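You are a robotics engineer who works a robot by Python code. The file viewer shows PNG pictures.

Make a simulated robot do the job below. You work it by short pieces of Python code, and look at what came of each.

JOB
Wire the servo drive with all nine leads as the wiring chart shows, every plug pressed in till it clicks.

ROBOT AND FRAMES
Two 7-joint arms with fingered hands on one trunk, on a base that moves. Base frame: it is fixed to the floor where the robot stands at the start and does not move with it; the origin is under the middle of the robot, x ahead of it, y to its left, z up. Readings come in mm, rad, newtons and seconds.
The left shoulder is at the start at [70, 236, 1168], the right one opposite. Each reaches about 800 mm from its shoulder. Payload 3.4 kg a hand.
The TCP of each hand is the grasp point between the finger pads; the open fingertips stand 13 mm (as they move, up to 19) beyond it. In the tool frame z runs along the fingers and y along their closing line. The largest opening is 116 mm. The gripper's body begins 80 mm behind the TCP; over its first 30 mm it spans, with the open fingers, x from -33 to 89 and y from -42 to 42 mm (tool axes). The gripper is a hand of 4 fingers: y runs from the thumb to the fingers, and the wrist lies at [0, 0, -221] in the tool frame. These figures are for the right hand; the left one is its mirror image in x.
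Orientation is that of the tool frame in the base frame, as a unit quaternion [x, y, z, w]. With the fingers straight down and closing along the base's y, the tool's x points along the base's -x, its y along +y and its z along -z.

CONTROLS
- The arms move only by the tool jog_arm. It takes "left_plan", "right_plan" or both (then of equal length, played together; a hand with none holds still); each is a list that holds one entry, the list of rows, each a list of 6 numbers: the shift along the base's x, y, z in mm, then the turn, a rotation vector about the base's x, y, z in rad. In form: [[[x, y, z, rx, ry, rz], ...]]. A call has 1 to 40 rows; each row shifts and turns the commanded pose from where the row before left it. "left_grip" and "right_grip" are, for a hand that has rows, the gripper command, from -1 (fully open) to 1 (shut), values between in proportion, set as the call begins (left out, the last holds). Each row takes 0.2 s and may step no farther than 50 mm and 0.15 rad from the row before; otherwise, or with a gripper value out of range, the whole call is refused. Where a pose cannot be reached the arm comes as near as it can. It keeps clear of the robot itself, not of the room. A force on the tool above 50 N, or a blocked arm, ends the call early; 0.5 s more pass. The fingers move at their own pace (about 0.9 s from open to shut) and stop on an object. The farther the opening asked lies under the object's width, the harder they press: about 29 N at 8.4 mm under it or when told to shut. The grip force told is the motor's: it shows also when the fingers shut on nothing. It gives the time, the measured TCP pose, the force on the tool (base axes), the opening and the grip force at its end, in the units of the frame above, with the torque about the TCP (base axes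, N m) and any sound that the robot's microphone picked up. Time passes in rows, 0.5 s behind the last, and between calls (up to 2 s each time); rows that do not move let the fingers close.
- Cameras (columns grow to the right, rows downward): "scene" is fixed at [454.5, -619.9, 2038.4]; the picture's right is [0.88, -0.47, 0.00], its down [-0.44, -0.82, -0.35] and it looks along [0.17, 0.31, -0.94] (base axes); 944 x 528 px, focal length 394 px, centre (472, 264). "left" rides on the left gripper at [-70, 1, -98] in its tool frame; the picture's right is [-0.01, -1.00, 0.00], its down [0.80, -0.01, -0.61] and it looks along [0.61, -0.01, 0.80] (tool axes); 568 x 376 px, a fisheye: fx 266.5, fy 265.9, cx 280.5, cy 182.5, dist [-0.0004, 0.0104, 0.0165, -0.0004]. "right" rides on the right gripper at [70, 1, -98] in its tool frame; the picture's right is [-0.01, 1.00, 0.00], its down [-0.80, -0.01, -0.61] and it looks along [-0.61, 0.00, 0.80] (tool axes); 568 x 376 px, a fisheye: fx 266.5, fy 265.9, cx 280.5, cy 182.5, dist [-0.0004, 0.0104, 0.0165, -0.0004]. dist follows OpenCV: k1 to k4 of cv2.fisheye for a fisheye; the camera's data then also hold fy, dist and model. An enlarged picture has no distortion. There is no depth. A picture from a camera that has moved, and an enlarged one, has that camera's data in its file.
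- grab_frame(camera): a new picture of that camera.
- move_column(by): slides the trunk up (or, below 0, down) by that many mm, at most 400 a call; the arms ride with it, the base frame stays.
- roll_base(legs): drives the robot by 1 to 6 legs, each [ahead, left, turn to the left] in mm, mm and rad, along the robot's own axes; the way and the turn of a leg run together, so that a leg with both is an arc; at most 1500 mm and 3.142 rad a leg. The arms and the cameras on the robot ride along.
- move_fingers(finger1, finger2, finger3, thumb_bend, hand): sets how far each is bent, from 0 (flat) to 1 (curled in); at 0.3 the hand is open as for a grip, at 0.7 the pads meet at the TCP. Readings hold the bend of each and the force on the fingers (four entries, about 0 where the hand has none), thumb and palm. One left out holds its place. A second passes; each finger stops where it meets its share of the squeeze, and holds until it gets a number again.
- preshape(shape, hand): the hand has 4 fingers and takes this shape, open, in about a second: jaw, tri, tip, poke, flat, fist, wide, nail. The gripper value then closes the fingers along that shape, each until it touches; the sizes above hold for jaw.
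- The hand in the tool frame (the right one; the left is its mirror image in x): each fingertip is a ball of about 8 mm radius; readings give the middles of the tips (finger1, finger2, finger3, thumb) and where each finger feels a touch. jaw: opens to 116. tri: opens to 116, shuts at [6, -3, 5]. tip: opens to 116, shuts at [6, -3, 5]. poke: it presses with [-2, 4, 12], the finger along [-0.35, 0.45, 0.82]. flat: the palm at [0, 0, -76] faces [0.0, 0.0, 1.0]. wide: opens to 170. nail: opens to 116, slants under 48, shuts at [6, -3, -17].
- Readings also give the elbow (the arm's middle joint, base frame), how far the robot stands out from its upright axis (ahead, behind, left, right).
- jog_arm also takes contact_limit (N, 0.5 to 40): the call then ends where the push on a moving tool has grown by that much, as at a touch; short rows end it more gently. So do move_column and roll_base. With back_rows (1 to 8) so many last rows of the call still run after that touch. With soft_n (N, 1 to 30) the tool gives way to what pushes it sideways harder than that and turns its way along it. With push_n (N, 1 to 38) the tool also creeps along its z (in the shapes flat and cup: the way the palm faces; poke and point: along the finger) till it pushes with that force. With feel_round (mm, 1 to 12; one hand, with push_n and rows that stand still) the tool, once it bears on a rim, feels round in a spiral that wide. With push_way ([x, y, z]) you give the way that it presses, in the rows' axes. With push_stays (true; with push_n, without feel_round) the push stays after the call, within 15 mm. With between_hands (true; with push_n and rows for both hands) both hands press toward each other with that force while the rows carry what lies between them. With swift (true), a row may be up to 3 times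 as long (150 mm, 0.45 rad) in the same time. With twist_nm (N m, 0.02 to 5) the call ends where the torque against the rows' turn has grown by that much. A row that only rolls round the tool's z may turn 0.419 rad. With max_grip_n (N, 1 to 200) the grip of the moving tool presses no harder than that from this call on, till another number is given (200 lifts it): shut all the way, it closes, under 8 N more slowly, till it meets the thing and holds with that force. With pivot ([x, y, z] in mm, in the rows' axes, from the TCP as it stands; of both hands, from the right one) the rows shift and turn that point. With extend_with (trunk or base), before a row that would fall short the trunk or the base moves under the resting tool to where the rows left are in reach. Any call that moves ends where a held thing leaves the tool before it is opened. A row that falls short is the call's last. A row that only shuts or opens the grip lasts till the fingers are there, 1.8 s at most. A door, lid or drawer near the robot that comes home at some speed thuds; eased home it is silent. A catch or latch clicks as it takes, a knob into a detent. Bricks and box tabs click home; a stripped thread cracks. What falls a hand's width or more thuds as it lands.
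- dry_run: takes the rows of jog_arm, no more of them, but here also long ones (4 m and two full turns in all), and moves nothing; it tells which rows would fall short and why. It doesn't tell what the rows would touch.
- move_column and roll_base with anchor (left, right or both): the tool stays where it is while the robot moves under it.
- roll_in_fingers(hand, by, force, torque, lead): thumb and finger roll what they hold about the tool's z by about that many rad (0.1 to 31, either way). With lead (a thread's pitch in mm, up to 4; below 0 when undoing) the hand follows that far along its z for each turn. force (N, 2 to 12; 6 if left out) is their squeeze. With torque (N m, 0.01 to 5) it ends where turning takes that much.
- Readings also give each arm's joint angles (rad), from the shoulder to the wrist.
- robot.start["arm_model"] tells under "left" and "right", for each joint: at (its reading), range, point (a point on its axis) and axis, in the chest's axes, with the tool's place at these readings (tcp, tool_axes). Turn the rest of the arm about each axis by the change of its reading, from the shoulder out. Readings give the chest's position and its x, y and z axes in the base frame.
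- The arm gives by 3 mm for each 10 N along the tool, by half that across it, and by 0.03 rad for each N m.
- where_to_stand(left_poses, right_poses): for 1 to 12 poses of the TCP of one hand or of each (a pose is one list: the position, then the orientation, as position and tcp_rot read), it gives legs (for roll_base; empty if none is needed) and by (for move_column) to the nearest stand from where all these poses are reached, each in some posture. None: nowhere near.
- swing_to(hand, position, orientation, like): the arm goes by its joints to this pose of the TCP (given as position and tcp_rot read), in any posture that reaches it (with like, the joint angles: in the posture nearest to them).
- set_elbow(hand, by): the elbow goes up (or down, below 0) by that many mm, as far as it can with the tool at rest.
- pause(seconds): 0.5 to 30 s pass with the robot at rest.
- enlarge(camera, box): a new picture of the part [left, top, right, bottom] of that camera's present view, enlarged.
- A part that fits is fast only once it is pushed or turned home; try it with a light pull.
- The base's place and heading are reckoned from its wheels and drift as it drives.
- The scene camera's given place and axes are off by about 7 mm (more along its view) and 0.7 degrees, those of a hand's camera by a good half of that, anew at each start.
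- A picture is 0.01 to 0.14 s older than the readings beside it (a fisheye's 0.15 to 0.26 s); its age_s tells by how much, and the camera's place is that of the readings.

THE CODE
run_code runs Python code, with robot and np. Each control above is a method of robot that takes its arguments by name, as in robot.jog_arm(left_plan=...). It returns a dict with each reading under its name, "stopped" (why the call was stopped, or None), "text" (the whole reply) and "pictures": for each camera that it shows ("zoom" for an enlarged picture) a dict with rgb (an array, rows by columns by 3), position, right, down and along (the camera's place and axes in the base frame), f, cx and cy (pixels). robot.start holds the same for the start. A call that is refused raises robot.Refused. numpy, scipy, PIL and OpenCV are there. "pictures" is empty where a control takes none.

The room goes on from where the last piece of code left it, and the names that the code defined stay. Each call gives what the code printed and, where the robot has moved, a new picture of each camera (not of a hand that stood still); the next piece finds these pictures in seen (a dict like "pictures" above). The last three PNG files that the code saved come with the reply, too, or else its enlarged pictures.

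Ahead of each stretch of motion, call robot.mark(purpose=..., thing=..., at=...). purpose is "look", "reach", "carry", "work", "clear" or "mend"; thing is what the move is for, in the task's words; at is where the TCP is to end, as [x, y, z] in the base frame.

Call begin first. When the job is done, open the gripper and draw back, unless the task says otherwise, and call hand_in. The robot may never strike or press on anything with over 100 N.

Request:
begin()

```text
The code runs in /workdir/runs/start0.
time: 0.0
left_position: [524.3, -6.4, 1057.7]
left_tcp_rot: [-0.001, 1.0, 0.001, -0.002]
left_wrist_force: [-0.2, -0.2, 1.1]
left_moment: [-0.01, 0.0, 0.04]
left_opening: 115.9
left_grip_force: 0.1
left_shape: jaw
left_bend: [0.3, 0.3, 0.3, 0.3]
left_finger forces: [0.0, 0.1, 0.1, 0.0, 0.0, 0.0]
left_fingertips: [[-19.2, 66.0, 5.0], [18.9, 66.4, 4.9], [19.3, -65.9, 5.0], [-18.9, -66.1, 5.3]]
left_joint angles: [1.691, 0.082, -1.368, 1.086, -1.564, 1.812, -0.555]
left_elbow: [343.7, 229.5, 1207.6]
right_position: [390.1, -362.2, 1073.2]
right_tcp_rot: [0.0, 1.0, 0.0, 0.0]
right_wrist_force: [0.2, -0.5, -0.3]
right_moment: [-0.02, 0.02, 0.02]
right_opening: 115.8
right_grip_force: 0.1
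right_shape: jaw
right_bend: [0.3, 0.3, 0.3, 0.3]
right_finger forces: [0.0, 0.1, 0.0, 0.1, 0.0, 0.0]
right_fingertips: [[18.4, 66.2, 4.8], [-19.2, 65.1, 5.0], [-18.2, -65.4, 5.3], [18.7, -66.3, 5.0]]
right_joint angles: [-0.113, 1.962, 0.332, 1.991, 2.007, -1.59, -1.058]
right_elbow: [108.6, -485.4, 1274.3]
trunk travel left (down, up): [-675.0, 265.0]
robot x, y, heading: [-3.4, -1.6, 0.002]
stands out: [620.0, 263.0, 299.0, 562.0]
chest position: [1.8, -2.0, 1168.7]
chest axes: [[1.0, 0.0, -0.0027], [0.0, 1.0, 0.0015], [0.0027, -0.0015, 1.0]]
at 0 s; pictures: scene, right, left
```

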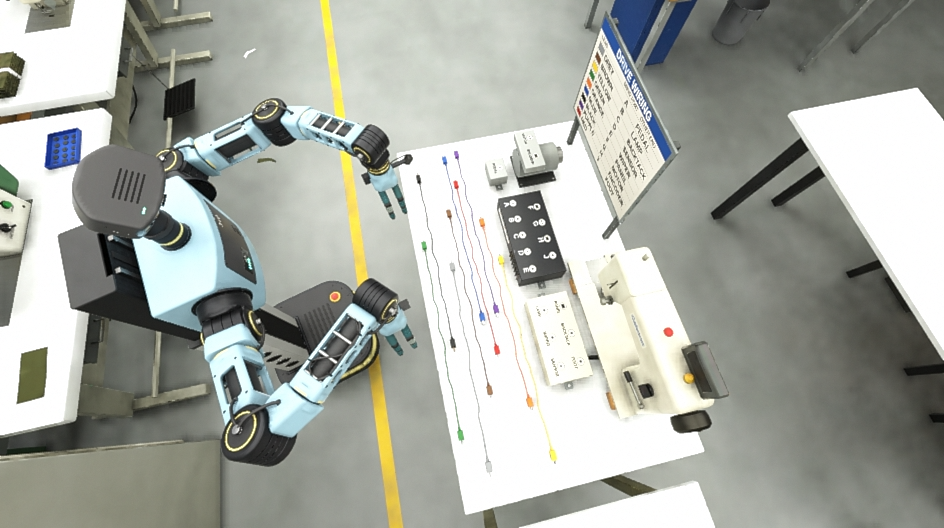

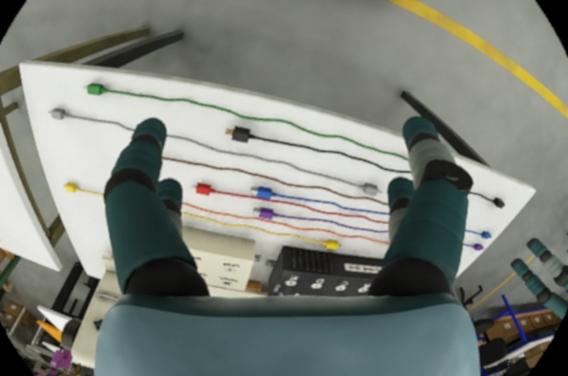

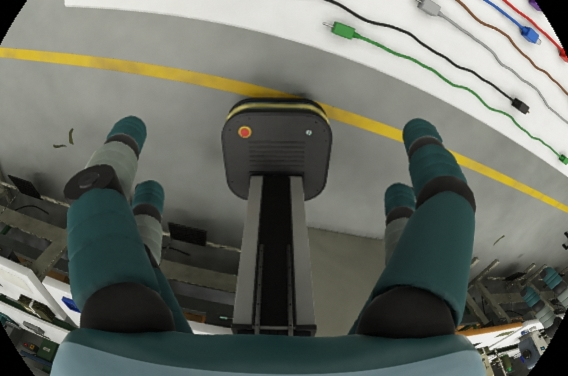

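```python
import os
from PIL import Image
print(robot.start.keys())
print({k:(v if k!='rgb' else v.shape) for k,v in robot.start['pictures']['scene'].items()})
def zoom(cam,box,name):
    r=robot.enlarge(camera=cam,box=box)
    p=r['pictures']['zoom']
    Image.fromarray(p['rgb']).save(name+'.png')
    return p
z1=zoom('scene',[560,10,700,240],'chart')
z2=zoom('scene',[470,120,600,300],'drive')
z3=zoom('scene',[500,270,630,400],'box')
print({k:(v if k!='rgb' else v.shape) for k,v in z1.items()})
print(robot.start['arm_model'])
```

```text
dict_keys(['stopped', 'text', 'time', 'left_position', 'left_tcp_rot', 'left_wrist_force', 'left_moment', 'left_opening', 'left_grip_force', 'left_shape', 'left_bend', 'left_finger forces', 'left_fingertips', 'left_joint angles', 'left_elbow', 'right_position', 'right_tcp_rot', 'right_wrist_force', 'right_moment', 'right_opening', 'right_grip_force', 'right_shape', 'right_bend', 'right_finger forces', 'right_fingertips', 'right_joint angles', 'right_elbow', 'trunk travel left (down, up)', 'robot x, y, heading', 'stands out', 'chest position', 'chest axes', 'pictures', 'arm_model'])
{'position': array([ 454.5, -619.9, 2038.4]), 'right': array([ 0.8802, -0.4747,  0.    ]), 'down': array([-0.4448, -0.8248, -0.349 ]), 'along': array([ 0.1657,  0.3072, -0.9371]), 'f': 393.9, 'cx': 472.0, 'cy': 264.0, 'age_s': 0.031, 'rgb': (528, 944, 3)}
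{'position': array([ 454.5, -619.9, 2038.4]), 'right': array([ 0.8802, -0.4747,  0.    ]), 'down': array([-0.4448, -0.8248, -0.349 ]), 'along': array([ 0.1657,  0.3072, -0.9371]), 'f': 904.2, 'cx': 109.3, 'cy': 583.1, 'age_s': 0.031, 'rgb': (528, 944, 3)}
{'left': {'at': [1.69035, 0.08133, -1.36869, 1.08472, -1.56416, 1.81218, -0.55449], 'range': [[-1.15192, 2.96706], [-0.40143, 2.56563], [-2.56563, 2.56563], [0.03491, 2.51327], [-2.86234, 2.86234], [-2.00713, 2.00713], [-3.00197, 3.00197]], 'point': [[66.9, 170.9, 0.0], [66.9, 237.8, -0.1], [148.1, 244.5, 9.9], [339.0, 232.1, 39.2], [412.9, 167.1, 63.0], [518.2, -3.2, 113.1], [518.5, -3.3, 58.1]], 'axis': [[0.0, -1.0, 0.0015], [-0.122, 0.0014, 0.9925], [-0.9893, -0.0814, -0.1215], [0.1357, -0.2015, -0.97], [-0.5103, 0.825, -0.2428], [0.8501, 0.5266, 0.0027], [-0.0044, 0.0019, 1.0]], 'slides': [False, False, False, False, False, False, False], 'tcp': [519.2, -3.6, -108.3], 'tool_axes': [[-1.0, 0.0, -0.0044], [0.0, 1.0, -0.0019], [0.0044, -0.0019, -1.0]]}, 'right': {'at': [-0.11362, 1.9614, 0.33109, 1.99072, 2.00678, -1.58999, -1.05837], 'range': [[-1.15192, 2.96706], [-0.40143, 2.56563], [-2.56563, 2.56563], [0.03491, 2.51327], [-2.86234, 2.86234], [-2.00713, 2.00713], [-3.00197, 3.00197]], 'point': [[66.9, -167.5, 0.5], [66.9, -234.4, 0.6], [70.3, -310.2, 31.8], [106.3, -483.6, 110.0], [203.4, -458.7, 124.4], [383.3, -357.6, 129.0], [383.5, -357.7, 74.0]], 'axis': [[0.0, -1.0, 0.0015], [-0.9938, 0.0002, 0.1108], [0.0422, -0.9241, 0.3798], [-0.2262, 0.3614, 0.9046], [0.8714, 0.49, 0.0221], [0.4901, -0.8717, 0.004], [0.0045, -0.0021, -1.0]], 'slides': [False, False, False, False, False, False, False], 'tcp': [384.3, -358.1, -92.5], 'tool_axes': [[-1.0, 0.0002, -0.0045], [0.0002, 1.0, -0.0021], [0.0045, -0.0021, -1.0]]}}
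at 0 s; pictures: chart.png, drive.png, box.png
```

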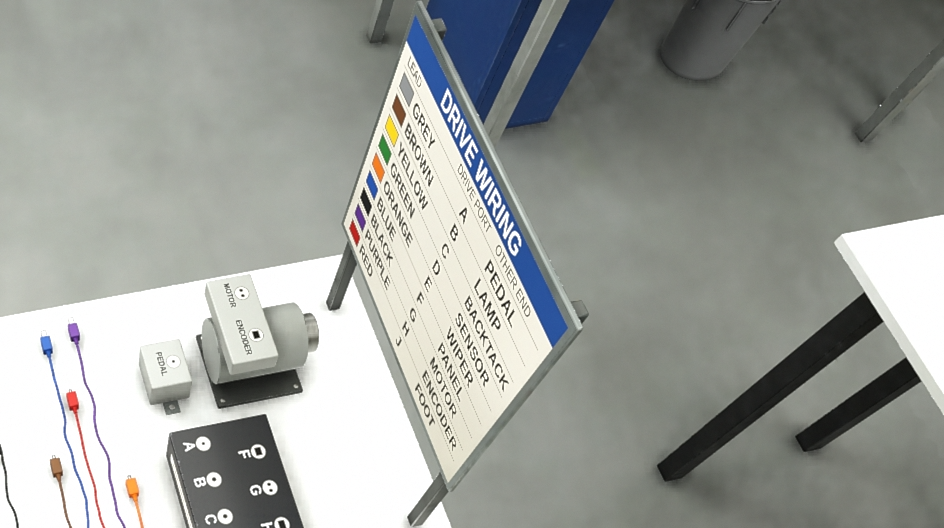

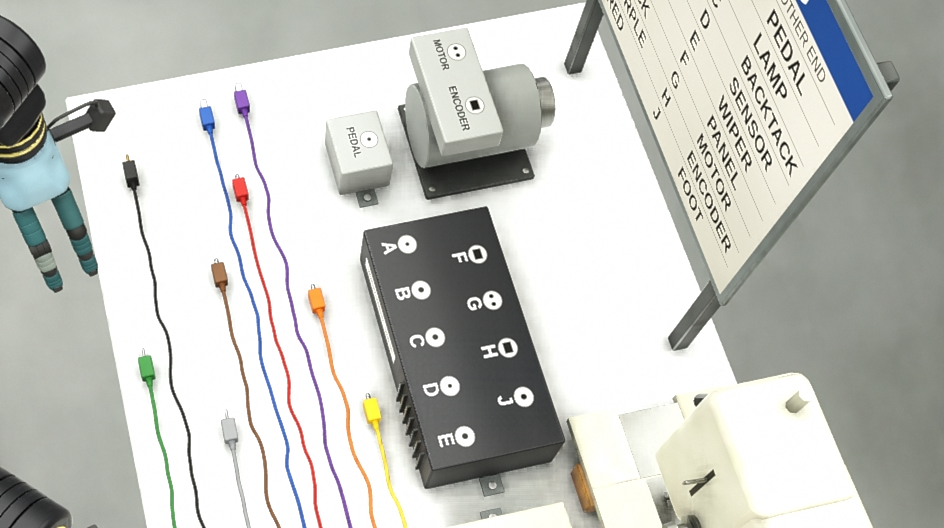

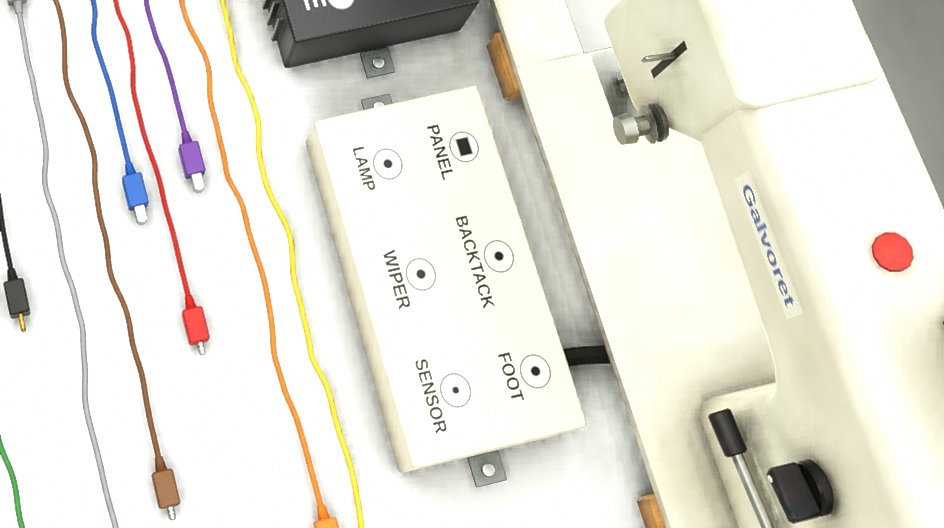

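```python
z=zoom('scene',[570,40,680,200],'chart')
z=zoom('scene',[400,140,500,230],'p1')
z=zoom('scene',[410,215,520,300],'p2')
print(z['f'])
```

```text
2446.7
at 0 s; pictures: chart.png, p1.png, p2.png
```

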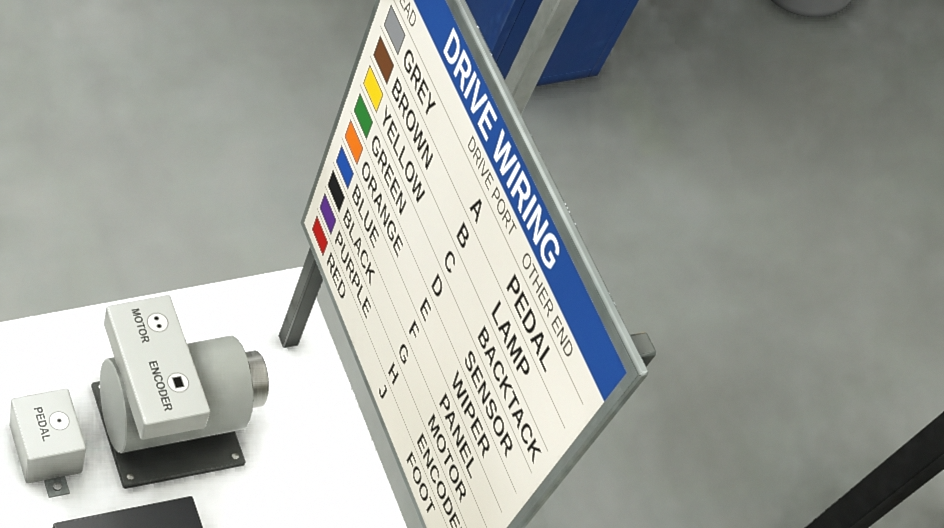

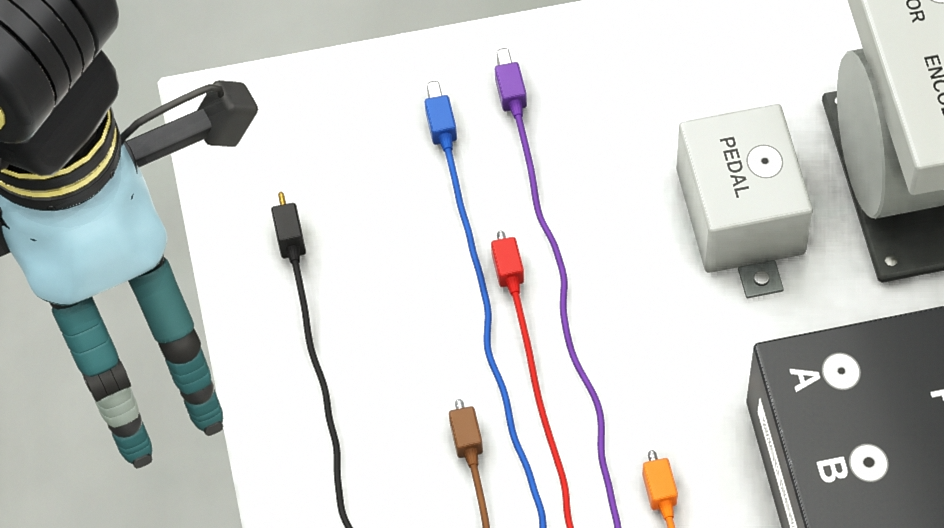

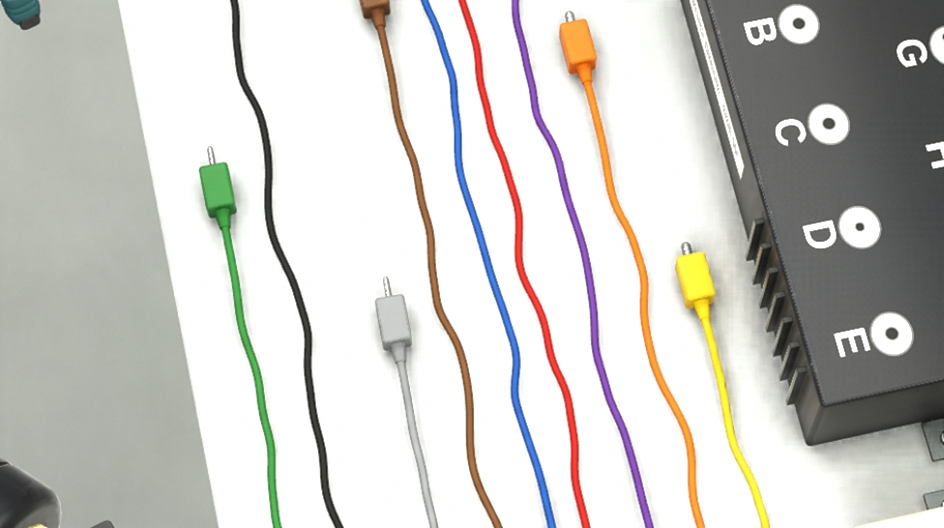

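```python
z=zoom('scene',[420,295,540,380],'p3')
z=zoom('scene',[440,385,590,475],'p4')
z=zoom('scene',[485,190,585,285],'p5')
print(z['f'])
```

```text
2189.2
at 0 s; pictures: p3.png, p4.png, p5.png
```

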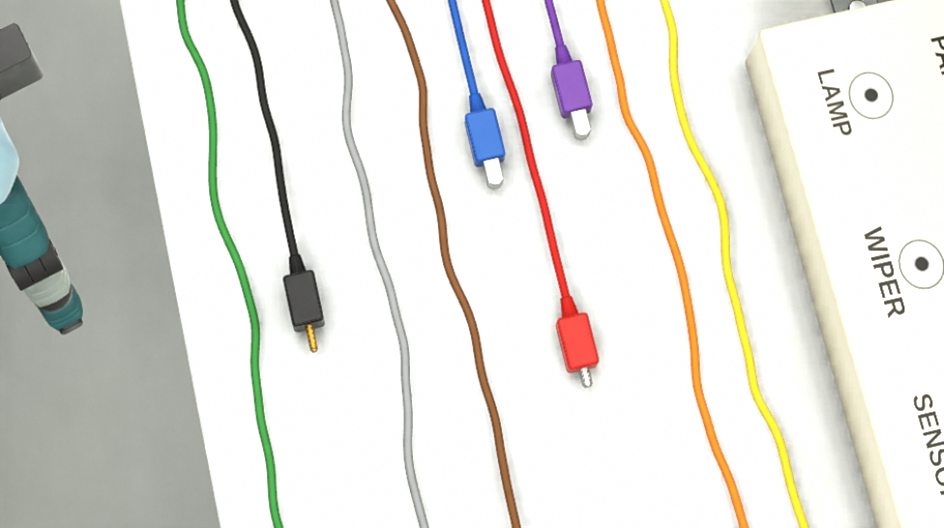

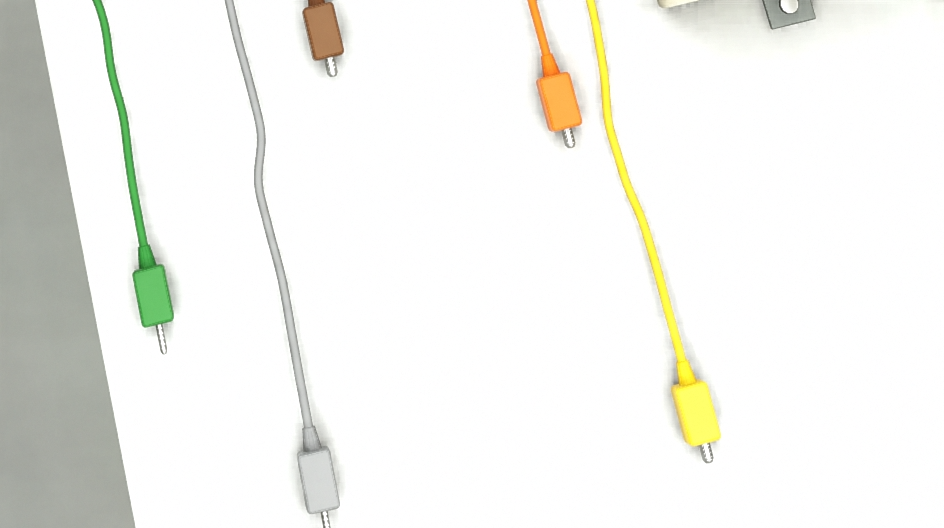

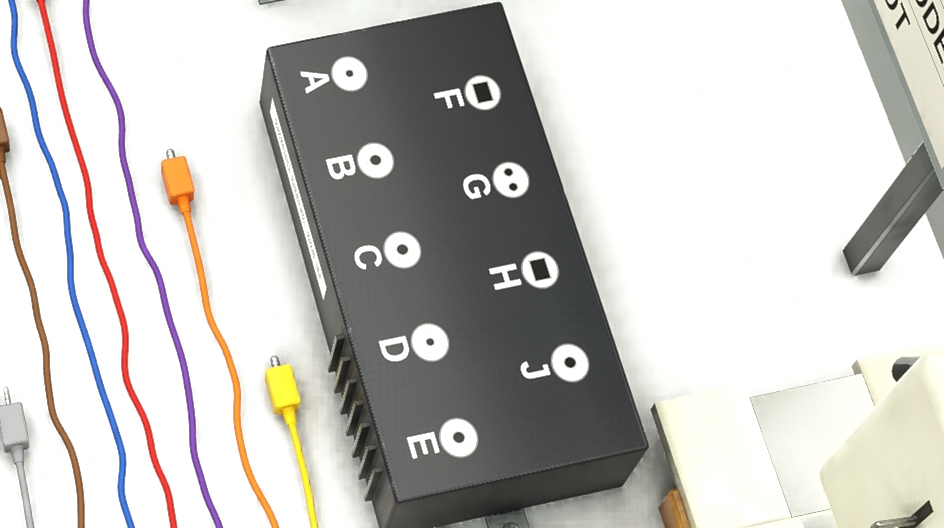

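```python
import cv2
from scipy.spatial.transform import Rotation as Rot
np.set_printoptions(precision=2,suppress=True,linewidth=160)
S0=robot.start['pictures']
print({k:(v if k!='rgb' else v.shape) for k,v in S0['right'].items()})
def ray(p,u,v):
    if p.get('dist') is not None and 'model' in p:
        K=np.array([[p['f'],0,p['cx']],[0,p['fy'],p['cy']],[0,0,1.]])
        xd=(u-p['cx'])/p['f']; yd=(v-p['cy'])/p['fy']
        rd=np.hypot(xd,yd); k=p['dist']; th=rd
        for i in range(20):
            fth=th*(1+k[0]*th**2+k[1]*th**4+k[2]*th**6+k[3]*th**8)-rd
            d=1+3*k[0]*th**2+5*k[1]*th**4+7*k[2]*th**6+9*k[3]*th**8
            th-=fth/d
        s=np.sin(th)/max(rd,1e-9)
        c=np.array([xd*s,yd*s,np.cos(th)])
    else:
        c=np.array([(u-p['cx'])/p['f'],(v-p['cy'])/p['f'],1.])
    d=c[0]*np.array(p['right'])+c[1]*np.array(p['down'])+c[2]*np.array(p['along'])
    return np.array(p['position'],float),d/np.linalg.norm(d)
def proj(p,X):
    d=np.array(X,float)-np.array(p['position'])
    c=np.array([d@p['right'],d@p['down'],d@p['along']])
    if p.get('dist') is not None and 'model' in p:
        r=np.hypot(c[0],c[1]); th=np.arctan2(r,c[2]); k=p['dist']
        rd=th*(1+k[0]*th**2+k[1]*th**4+k[2]*th**6+k[3]*th**8)
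        return np.array([p['cx']+p['f']*rd*c[0]/r,p['cy']+p['fy']*rd*c[1]/r])
    return np.array([p['cx']+p['f']*c[0]/c[2],p['cy']+p['f']*c[1]/c[2]])
def onz(p,u,v,z):
    o,d=ray(p,u,v); return o+d*(z-o[2])/d[2]
def tri(*rays):
    A=np.zeros((3,3));b=np.zeros(3)
    for o,d in rays:
        M=np.eye(3)-np.outer(d,d);A+=M;b+=M@o
    X=np.linalg.solve(A,b)
    return X,[float(np.linalg.norm(np.cross(X-o,d))) for o,d in rays]
sc=S0['scene'];rc=S0['right'];lc=S0['left']
pts={'greenR':((461,435),(95,89),(343,30)),'blackR':((453,343),(241,134),None),'greyR':((488.5,466),(58,113),None),'yellowR':((553,455),(71,187),None),'redR':((496,349),(203,189),None),'blueR':((482,316),(264,193),None),'greyL':((452.5,267),(369,189),None),'yellowL':((501,259),(332,245),None),'blackL':((418.5,179),(498,202),None),'blueL':((444,160),(485,234),None)}
for k,(a,b,c) in pts.items():
    print(k,tri(ray(sc,*a),ray(rc,*b)))
print(tri(ray(sc,424,245.5),ray(lc,343,30)))
print(tri(ray(sc,453,343),ray(lc,519,105)))
print(tri(ray(rc,241,134),ray(lc,519,105)))
zr=zoom('right',[40,60,300,230],'r1')
zl=zoom('left',[300,0,568,170],'l1')
```

```text
{'position': array([ 320.5, -361.9, 1169.9]), 'right': array([0.01, 1.  , 0.  ]), 'down': array([ 0.8 , -0.01,  0.61]), 'along': array([ 0.61, -0.01, -0.8 ]), 'f': 266.5, 'cx': 280.5, 'cy': 182.5, 'fy': 265.9, 'dist': array([-0.  ,  0.01,  0.02, -0.  ]), 'model': 'fisheye', 'age_s': 0.216, 'rgb': (376, 568, 3)}
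greenR (array([ 400.18, -660.81,  808.84]), [4.6523162485092735, 4.652316248509124])
blackR (array([ 495.56, -421.09,  822.11]), [0.08521561062776276, 0.08521561062751364])
greyR (array([ 430.75, -768.14,  806.08]), [4.695890798432485, 4.6958907984325915])
yellowR (array([ 604.41, -830.24,  803.21]), [4.236306836187335, 4.236306836187541])
redR (array([ 603.  , -499.34,  816.78]), [0.5600546979647726, 0.5600546979648605])
blueR (array([ 614.36, -390.63,  815.66]), [2.5116699862816994, 2.511669986281721])
greyL (array([ 609.82, -201.28,  812.13]), [4.480082935409408, 4.480082935409299])
yellowL (array([ 764.94, -251.64,  811.18]), [3.58534223990079, 3.5853422399008816])
blackL (array([661.49, 163.02, 803.59]), [5.361727743622599, 5.361727743622414])
blueL (array([780.1 , 192.57, 801.97]), [5.426978997486417, 5.426978997486345])
(array([565.47, -82.71, 810.62]), [5.328426688926411, 5.328426688926425])
(array([ 500.68, -420.23,  811.09]), [4.813484103180847, 4.813484103180803])
(array([ 503.83, -424.28,  807.59]), [1.0848865157013714, 1.0848865157014373])
at 0 s; pictures: r1.png, l1.png
```

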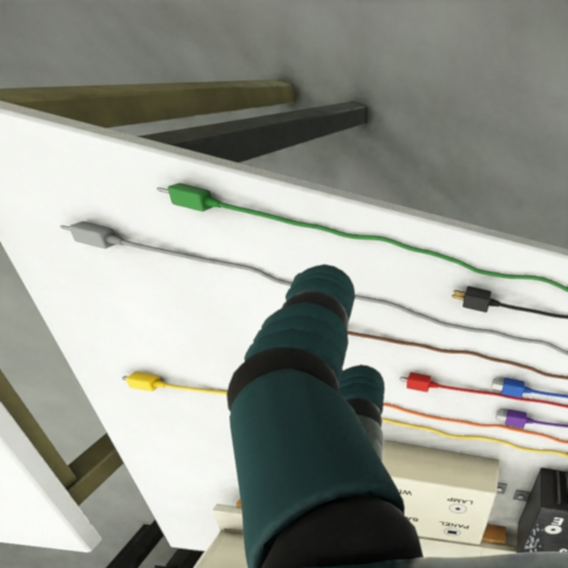

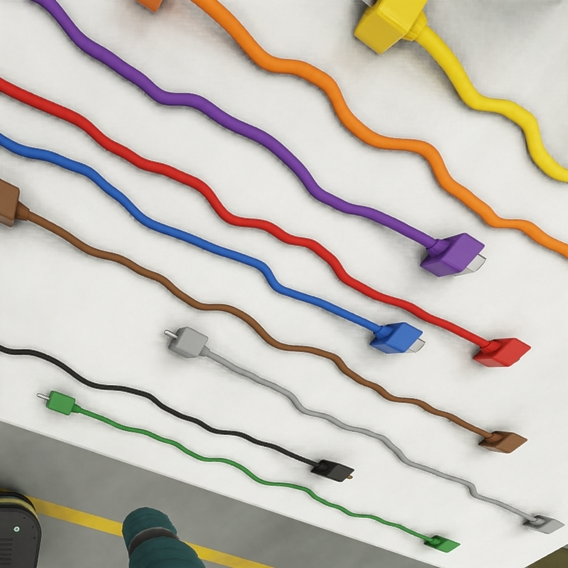

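```python
def toscene(p,u,v):
    o,d=ray(p,u,v); return proj(sc,o+d*1000)
def rect(plist,z,x0,x1,y0,y1,s=1.0):
    # image: rows = -x (far at top), cols = -y
    xs=np.arange(x1,x0,-1/s); ys=np.arange(y1,y0,-1/s)
    X,Y=np.meshgrid(xs,ys,indexing='ij')
    out=np.zeros(X.shape+(3,),np.uint8)
    for p in plist:
        D=np.stack([X,Y,np.full_like(X,z)],-1)-np.array(p['position'])
        c=np.stack([D@p['right'],D@p['down'],D@p['along']],-1)
        u=(p['cx']+p['f']*c[...,0]/c[...,2]).astype(np.float32);v=(p['cy']+p['f']*c[...,1]/c[...,2]).astype(np.float32)
        h,w=p['rgb'].shape[:2]
        m=(u>=0)&(v>=0)&(u<=w-1)&(v<=h-1)
        im=cv2.remap(p['rgb'],u,v,cv2.INTER_LINEAR)
        out[m]=im[m]
    return out
def tiles(x0=390,x1=710,y0=110,y1=520,w=236,h=132):
    L=[]
    for y in range(y0,y1,h-6):
        for x in range(x0,x1,w-6):
            yy=min(y,528-h)
            L.append(robot.enlarge(camera='scene',box=[x,yy,x+w,yy+h])['pictures']['zoom'])
    return L
T0=tiles()
im=rect(T0,810,300,1300,-1000,300,1.0)
for x in range(300,1300,100):
    cv2.line(im,(0,1300-x),(1300,1300-x),(0,160,255),1);cv2.putText(im,str(x),(2,1300-x-2),0,0.45,(255,0,0),1)
for y in range(-1000,300,100):
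    cv2.line(im,(300-y,0),(300-y,1000),(0,160,255),1);cv2.putText(im,str(y),(300-y+2,12),0,0.45,(255,0,0),1)
Image.fromarray(im).save('top.png')
```

```text
at 0 s; pictures: top.png
```

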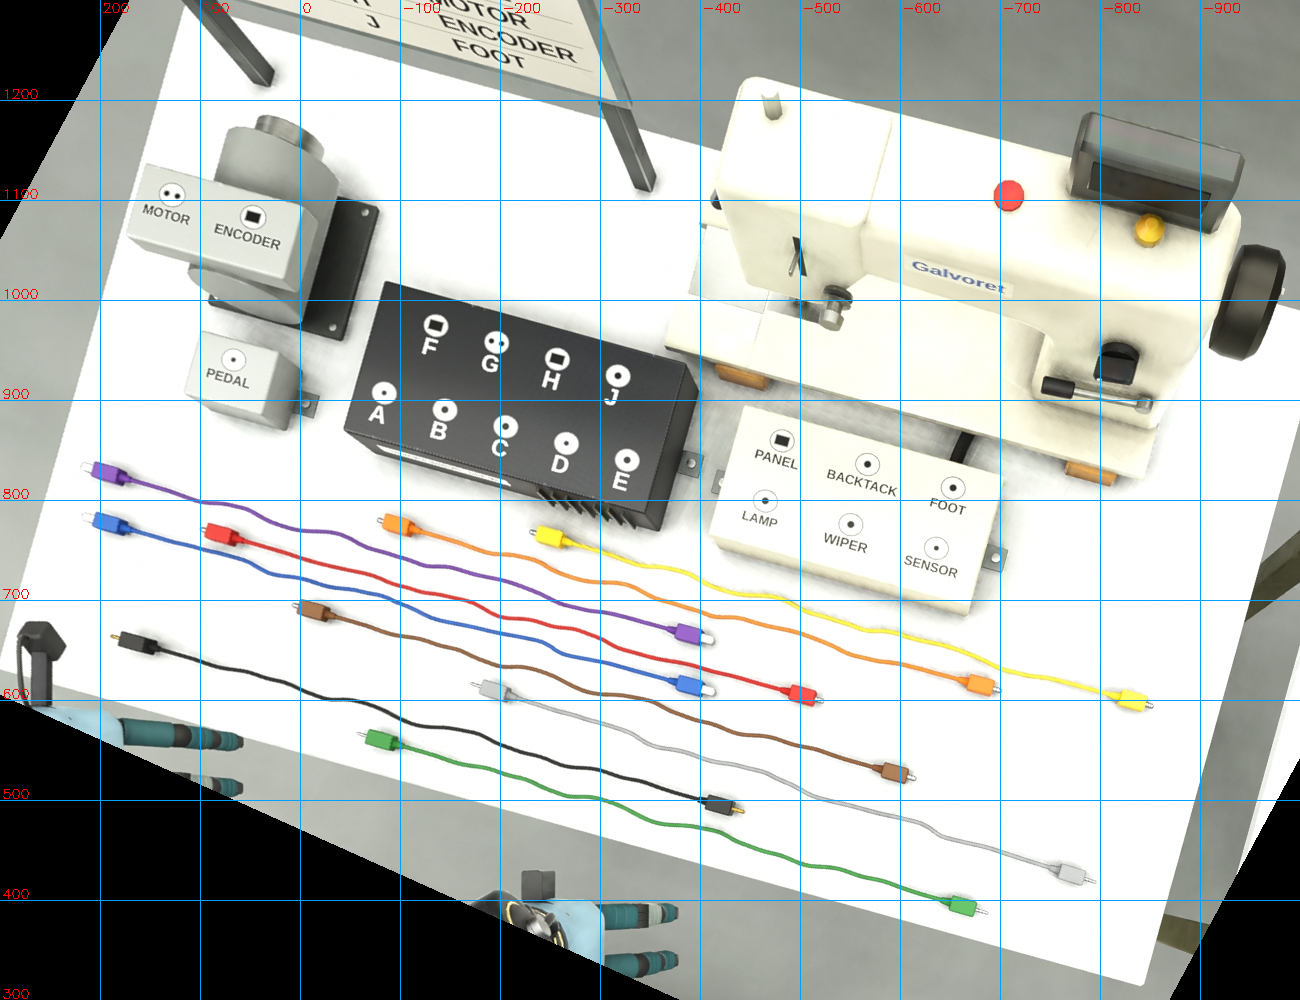

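```python
za=zoom('scene',[470,125,580,200],'a')
zb=zoom('scene',[500,255,600,330],'b')
zc=zoom('right',[150,200,400,310],'c')
```

```text
at 0 s; pictures: a.png, b.png, c.png
```

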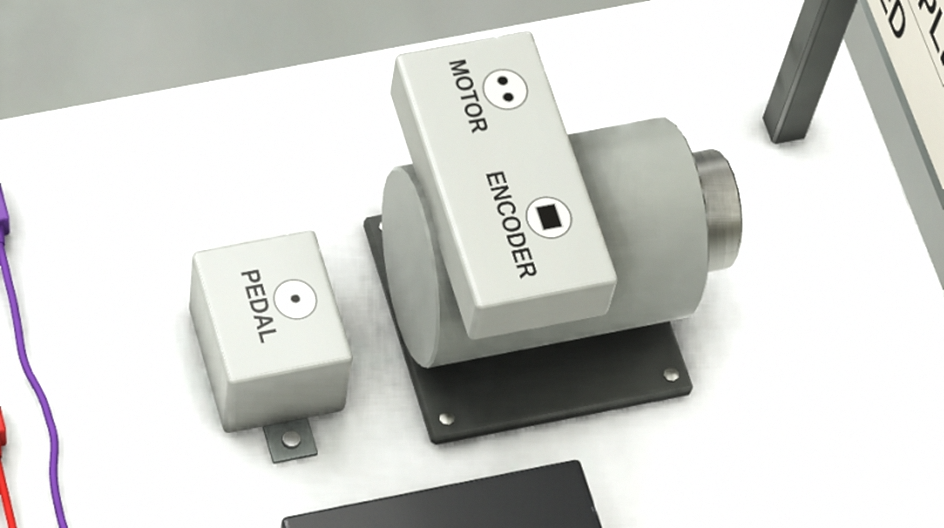

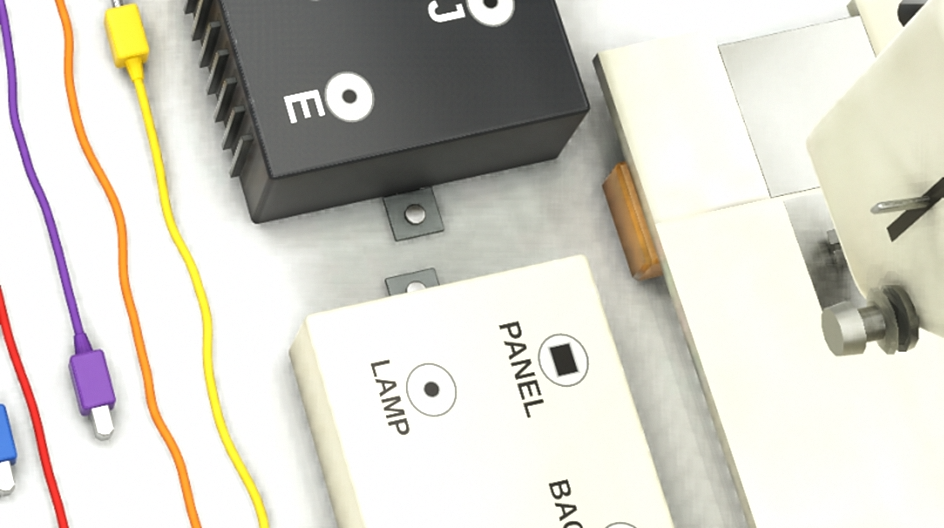

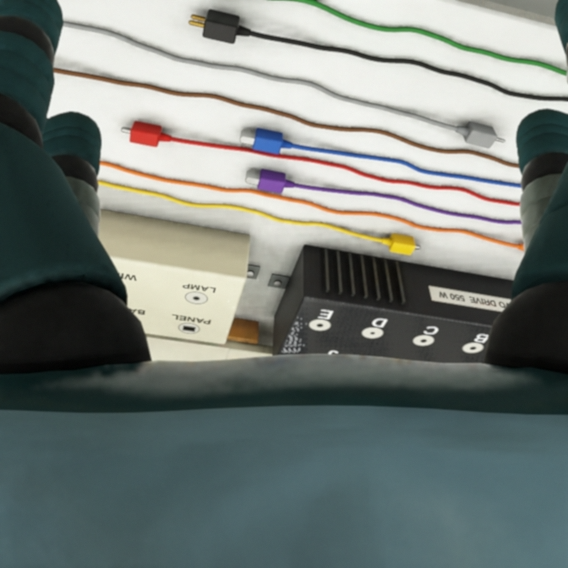

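```python
def height(p,bot,top,z0=800):
    B=onz(p,*bot,z0); X,e=tri((B,np.array([0,0,1.])),ray(p,*top)); return X,e
print('drive',height(zb,(254,222),(273,176)),height(zb,(556,158),(589,110)))
print('box',height(zb,(289,352),(307,315)))
print('pedal',height(za,(222,433),(228,381)),height(za,(345,410),(353,360)))
print('E',tri(ray(zb,349,96.5),ray(zc,320,325)))
print('LAMP',tri(ray(zb,431.5,389.5),ray(zc,196,298)))
print('PANEL',tri(ray(zb,564,360),ray(zc,189,328)))
print('yellow',tri(ray(zb,127,35),ray(zc,402,243)))
print('purple',tri(ray(zb,92,380),ray(zc,272,181)))
# motor: centre of base plate in v should be the middle of the terminal box
a=onz(za,432,443,806);b=onz(za,691,393,806);c=onz(za,364,217,806)
print(a,b,c)
th=np.radians(-15.4);U=np.array([np.cos(th),np.sin(th),0]);V=np.array([-np.sin(th),np.cos(th),0]);Z=np.array([0,0,1.])
uv=lambda X:np.array([X@U,X@V,X[2]])
print(uv(a),uv(b),uv(c))
for z in (920,940,960,980):
    print(z,uv(onz(za,505.5,89,z)),uv(onz(za,549,217,z)),uv(onz(za,478,306,z)),uv(onz(za,398,55,z)))
```

```text
drive (array([ 772.19, -357.03,  869.77]), [0.3232622176300521, 0.323262217630229]) (array([ 913.22, -397.27,  868.14]), [0.11008609096012159, 0.11008609096008067])
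box (array([ 754.23, -417.99,  864.16]), [0.03968458394370923, 0.039684583943827234])
pedal (array([871.72,  19.29, 848.66]), [0.4817218100535856, 0.48172181005365183]) (array([933.92,   1.3 , 846.27]), [0.07745707324497393, 0.07745707324495447])
E (array([ 821.4 , -342.44,  869.48]), [1.198501432242543, 1.1985014322424727])
LAMP (array([ 785.7 , -471.54,  859.62]), [0.02837490701152457, 0.028374907011599622])
PANEL (array([ 844.21, -487.37,  857.99]), [0.23254978166493498, 0.2325497816650785])
yellow (array([ 764.07, -251.93,  808.34]), [1.822674275260398, 1.8226742752603355])
purple (array([ 665.77, -389.64,  812.65]), [0.7232814351916773, 0.7232814351915805])
[960.89 -39.63 806.  ] [1093.38  -77.46  806.  ] [999.5   95.53 806.  ]
[936.91 216.96 806.  ] [1074.69  215.68  806.  ] [938.24 357.52 806.  ]
920 [993.7  336.77 920.  ] [993.66 260.47 920.  ] [946.95 219.84 920.  ] [947.76 368.1  920.  ]
940 [986.71 322.22 940.  ] [986.67 247.28 940.  ] [940.8  207.38 940.  ] [941.59 352.99 940.  ]
960 [979.72 307.67 960.  ] [979.68 234.09 960.  ] [934.64 194.92 960.  ] [935.42 337.87 960.  ]
980 [972.73 293.12 980.  ] [972.69 220.91 980.  ] [928.49 182.46 980.  ] [929.25 322.76 980.  ]
at 0 s; pictures: none, as the robot has not moved
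```

```python
from scipy.optimize import least_squares
AM=robot.start['arm_model']
def fk(h,q,full=False):
    m=AM[h];R=np.eye(3);t=np.zeros(3);P=[]
    for i in range(7):
        a=np.array(m['axis'][i]);a=a/np.linalg.norm(a);p=np.array(m['point'][i])
        P.append(R@p+t)
        Ri=Rot.from_rotvec(a*(q[i]-m['at'][i])).as_matrix()
        t=R@(p-Ri@p)+t;R=R@Ri
    T=np.array(m['tool_axes']).T
    if full: return R@np.array(m['tcp'])+t,R@T,P
    return R@np.array(m['tcp'])+t,R@T
# top view pixel -> points
def top2w(c,r,z,zr=810):
    X=np.array([1300.-r,300.-c,zr]);o=sc['position'];d=X-o
    return o+d*(z-o[2])/d[2]
SOCK={'A':(384,393,870),'B':(444.5,410,870),'C':(505.5,426.5,870),'D':(566,443,870),'E':(627,460,870),'F':(435.5,325.5,870),'G':(496.5,342.5,870),'H':(557,359,870),'J':(618,376,870),
'PANEL':(782,440,860),'BACKTACK':(867.5,464,860),'FOOT':(953,488,860),'LAMP':(765,501,860),'WIPER':(850.5,524.5,860),'SENSOR':(936,548,860),'PEDAL':(233.5,359.5,849),'MOTOR':(172,194.5,938),'ENCODER':(253,217,938)}
SOCK={k:top2w(*v) for k,v in SOCK.items()}
for k,v in SOCK.items():print(k,v,uv(v))
PL={'yellow':((550,536),(1131,700)),'orange':((398,524),(980,685)),'purple':((108,472),(689,633)),'red':((220,534),(802,695)),'blue':((108,523),(690,685)),'brown':((313,610),(894,772)),'grey':((493,690),(1073,874)),'black':((137,643),(720,805)),'green':((381,740),(963,906))}
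PL={k:[top2w(*a,812) for a in v] for k,v in PL.items()}
for k,v in PL.items():print(k,uv(v[0]),uv(v[1]))
for h in('left','right'):
    X,R,P=fk(h,AM[h]['at'],True);print(np.array(P))
```

```text
A [ 884.9  -110.18  870.  ] [882.38 128.77 870.  ]
B [ 868.73 -167.72  870.  ] [882.08  69.   870.  ]
C [ 853.03 -225.74  870.  ] [882.35   8.89 870.  ]
D [ 837.34 -283.29  870.  ] [882.5  -50.75 870.  ]
E [ 821.17 -341.31  870.  ] [ 882.32 -110.99  870.  ]
F [ 949.1  -159.16  870.  ] [957.29  98.59 870.  ]
G [ 932.93 -217.18  870.  ] [957.11  38.36 870.  ]
H [ 917.24 -274.73  870.  ] [957.26 -21.28 870.  ]
J [ 901.07 -332.75  870.  ] [957.08 -81.51 870.  ]
PANEL [ 843.49 -487.61  860.  ] [ 942.7  -246.11  860.  ]
BACKTACK [ 820.47 -569.63  860.  ] [ 942.28 -331.3   860.  ]
FOOT [ 797.45 -651.65  860.  ] [ 941.87 -416.49  860.  ]
LAMP [ 784.98 -471.3   860.  ] [ 881.95 -245.93  860.  ]
WIPER [ 762.43 -553.32  860.  ] [ 882.   -330.99  860.  ]
SENSOR [ 739.89 -635.34  860.  ] [ 882.04 -416.05  860.  ]
PEDAL [925.07  44.71 849.  ] [879.98 288.76 849.  ]
MOTOR [1037.67   50.07  938.  ] [987.11 323.83 938.  ]
ENCODER [1017.51  -22.49  938.  ] [986.95 248.52 938.  ]
yellow [802.63 -38.85 812.  ] [ 798.81 -641.56  812.  ]
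orange [773.88 110.63 812.  ] [ 773.22 -492.24  812.  ]
purple [747.05 403.55 812.  ] [ 746.12 -198.36  812.  ]
red [717.07 279.31 812.  ] [ 716.4  -323.56  812.  ]
blue [697.96 390.03 812.  ] [ 696.33 -213.11  812.  ]
brown [668.57 169.65 812.  ] [ 666.68 -432.53  812.  ]
grey [639.29 -24.82 812.  ] [ 615.96 -631.87  812.  ]
black [590.15 330.3  812.  ] [ 588.78 -273.8   812.  ]
green [561.47  69.73 812.  ] [ 555.99 -534.47  812.  ]
[[ 66.9 170.9   0. ]
 [ 66.9 237.8  -0.1]
 [148.1 244.5   9.9]
 [339.  232.1  39.2]
 [412.9 167.1  63. ]
 [518.2  -3.2 113.1]
 [518.5  -3.3  58.1]]
[[  66.9 -167.5    0.5]
 [  66.9 -234.4    0.6]
 [  70.3 -310.2   31.8]
 [ 106.3 -483.6  110. ]
 [ 203.4 -458.7  124.4]
 [ 383.3 -357.6  129. ]
 [ 383.5 -357.7   74. ]]
at 0 s; pictures: none, as the robot has not moved
```

```python
z1=zoom('scene',[130,170,430,400],'a')
z2=zoom('scene',[560,235,760,440],'b')
z3=zoom('right',[0,0,568,200],'c')
```

```text
at 0 s; pictures: a.png, b.png, c.png
```

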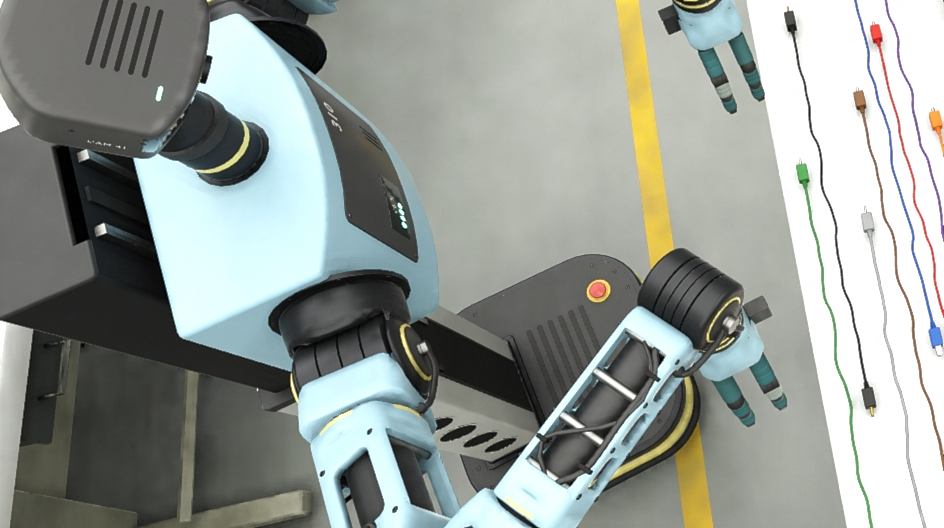

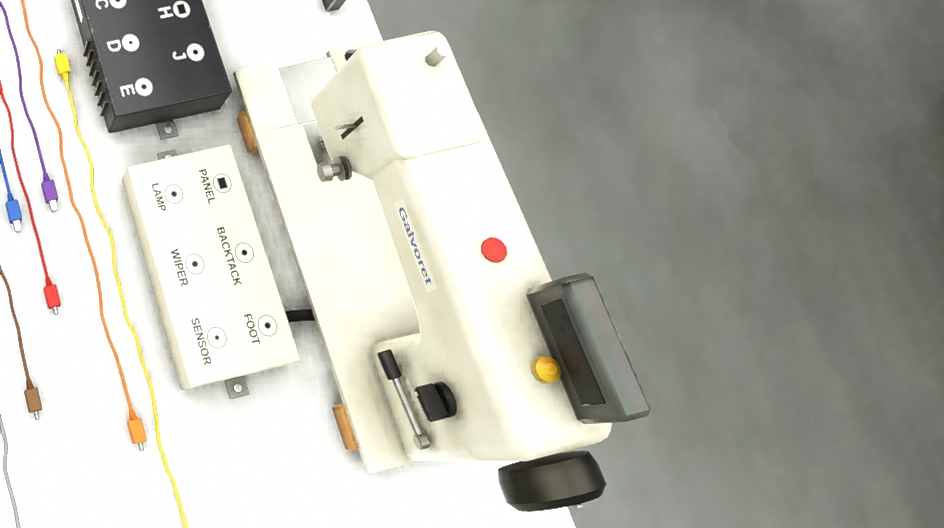

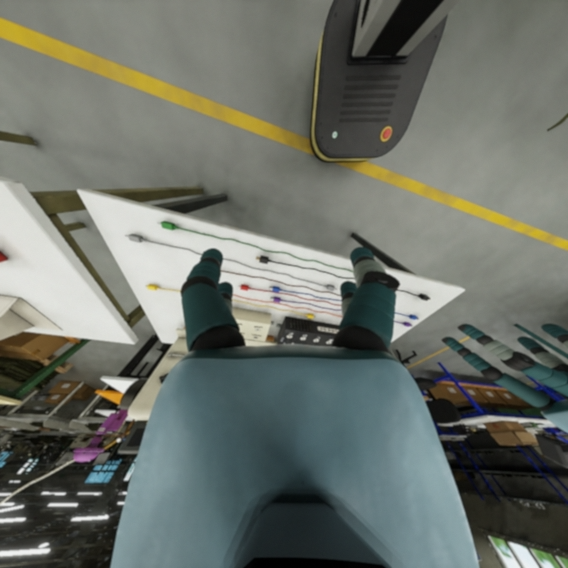

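```python
for y in(-100,-130,-160):
    o,d=ray(z1,438,305);print(o+d*(y-o[1])/d[1])
print(onz(z1,699,400,150),onz(z1,640,290,200))
def toolR(h,p,down,a,opt=1):
    # p plug direction, down = direction that was 'down' when it lay
    a=np.radians(a)
    z=np.cos(a)*down+np.sin(a)*p
    c=(np.cos(a)*p-np.sin(a)*down)*(1 if opt==1 else -1)
    x=c if h=='right' else -c
    return np.stack([x,np.cross(z,x),z],1)
def ik(h,X,R,q0,w=0.0):
    rg=np.array(AM[h]['range'])
    def f(q):
        x,r=fk(h,q)
        return np.r_[(x-X)/100,Rot.from_matrix(r@R.T).as_rotvec(),w*(q-q0)]
    s=least_squares(f,np.clip(q0,rg[:,0]+.06,rg[:,1]-.06),bounds=(rg[:,0]+.05,rg[:,1]-.05),max_nfev=60)
    e=f(s.x)
    return s.x,np.linalg.norm(e[:3])*100,np.linalg.norm(e[3:6])
import time
t=time.time()
print(ik('left',np.array([400,100,-300.]),toolR('left',np.array([0,1,0.]),-Z,55),np.array(AM['left']['at']),0.003),time.time()-t)
```

```text
[  82.03 -100.    975.26]
[ 103.52 -130.   1036.61]
[ 125.01 -160.   1097.95]
[ 205.31 -148.98  150.  ] [194.92 108.68 200.  ]
(array([ 1.57, -0.16, -2.16,  1.31, -1.53,  1.96,  1.43]), np.float64(0.0007566786377592108), np.float64(2.00172526076642e-05)) 0.1380462646484375
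at 0 s; pictures: none, as the robot has not moved
```

```python
robot.mark(purpose='reach',thing='plugs of the first lead',at=[765,-250,812])
r1=robot.preshape(shape='tip',hand='right')
r2=robot.preshape(shape='tip',hand='left')
print(r2['text'])
```

```text
time: 1.8
left_position: [523.9, -6.7, 1058.1]
left_tcp_rot: [-0.001, 1.0, 0.001, -0.002]
left_wrist_force: [0.3, -0.1, -0.3]
left_moment: [-0.01, -0.02, -0.03]
left_opening: 115.9
left_grip_force: 0.1
left_shape: tip
left_bend: [0.3, 0.3, 0.3, 0.3]
left_finger forces: [0.1, 0.1, 0.1, 0.0, 0.1, 0.0]
left_fingertips: [[-19.2, 66.0, 5.0], [18.9, 66.4, 4.9], [19.3, -65.9, 5.0], [-18.9, -66.1, 5.3]]
left_joint angles: [1.691, 0.08, -1.368, 1.084, -1.564, 1.813, -0.553]
left_elbow: [343.7, 229.5, 1207.6]
right_position: [389.7, -362.3, 1073.4]
right_tcp_rot: [0.0, 1.0, 0.001, -0.001]
right_wrist_force: [-0.1, -0.5, 0.6]
right_moment: [0.01, 0.01, 0.01]
right_opening: 115.8
right_grip_force: 0.0
right_shape: tip
right_bend: [0.3, 0.3, 0.3, 0.3]
right_finger forces: [0.0, 0.1, 0.0, 0.0, 0.0, 0.0]
right_fingertips: [[18.4, 66.2, 4.8], [-19.2, 65.1, 5.0], [-18.2, -65.4, 5.3], [18.7, -66.3, 5.0]]
right_joint angles: [-0.112, 1.96, 0.33, 1.991, 2.007, -1.592, -1.059]
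right_elbow: [110.6, -485.3, 1275.4]
trunk travel left (down, up): [-675.0, 265.0]
robot x, y, heading: [-3.4, -1.6, 0.002]
stands out: [620.0, 263.0, 299.0, 562.0]
chest position: [1.8, -2.0, 1168.7]
chest axes: [[1.0, 0.0, -0.0027], [0.0, 1.0, 0.0015], [0.0027, -0.0015, 1.0]]
at 2 s; pictures: scene
```

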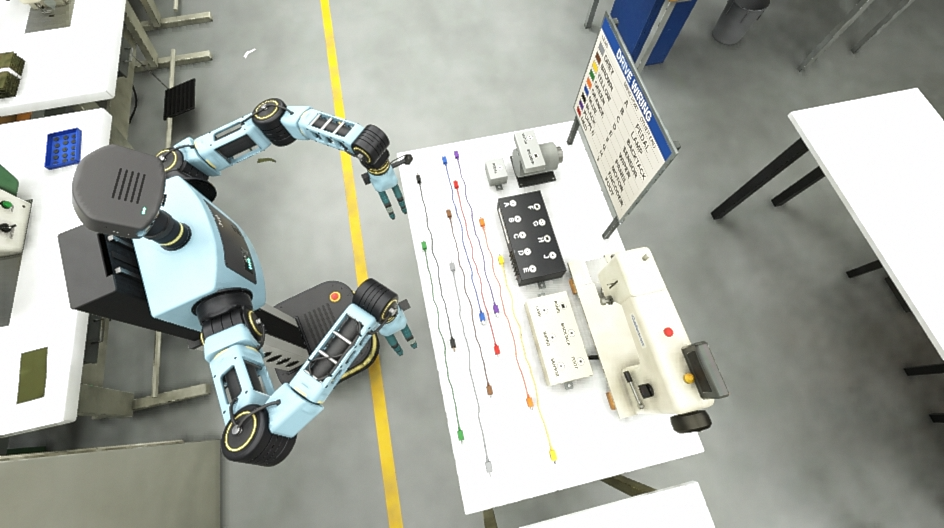

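```python
r=robot.jog_arm(right_plan=[[[0,0,0,0,0,0]]],right_grip=0.5)
print(r['text'])
z1=zoom('scene',[350,280,450,370],'a')
```

```text
time: 4.7
left_position: [523.9, -6.6, 1058.2]
left_tcp_rot: [-0.001, 1.0, 0.001, -0.002]
left_wrist_force: [0.0, 0.1, 0.1]
left_mean force: [0.07, 0.05, -0.1]
left_moment: [0.02, 0.02, 0.01]
left_opening: 115.9
left_grip_force: 0.2
left_shape: tip
left_bend: [0.3, 0.3, 0.3, 0.3]
left_finger forces: [0.1, 0.1, 0.0, 0.0, 0.0, 0.0]
left_fingertips: [[-19.2, 66.0, 5.0], [18.9, 66.4, 4.9], [19.3, -65.9, 5.0], [-18.9, -66.1, 5.3]]
left_joint angles: [1.691, 0.08, -1.368, 1.084, -1.564, 1.813, -0.553]
left_elbow: [343.7, 229.5, 1207.6]
right_position: [388.4, -360.5, 1073.3]
right_tcp_rot: [0.0, 1.0, 0.001, -0.001]
right_wrist_force: [-0.1, -0.1, -0.9]
right_mean force: [0.02, 0.06, 0.17]
right_moment: [0.01, -0.03, 0.01]
right_opening: 30.2
right_grip_force: 0.1
right_shape: tip
right_bend: [0.6, 0.6, 0.6, 0.6]
right_finger forces: [0.0, 0.0, 0.1, 0.0, 0.0, 0.1]
right_fingertips: [[18.4, 22.5, 4.5], [-19.4, 22.0, 4.1], [-18.9, -22.2, 4.1], [18.8, -22.8, 4.0]]
right_joint angles: [-0.11, 1.96, 0.332, 1.995, 2.009, -1.593, -1.054]
right_elbow: [109.4, -486.4, 1277.2]
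right joints allow a turn about the tool's z of: [4.363, -1.92]
trunk travel left (down, up): [-675.0, 265.0]
robot x, y, heading: [-3.4, -1.6, 0.002]
stands out: [620.0, 263.0, 299.0, 562.0]
chest position: [1.8, -2.0, 1168.7]
chest axes: [[1.0, 0.0, -0.0026], [0.0, 1.0, 0.0014], [0.0026, -0.0014, 1.0]]
at 5 s; pictures: scene, right, a.png
```

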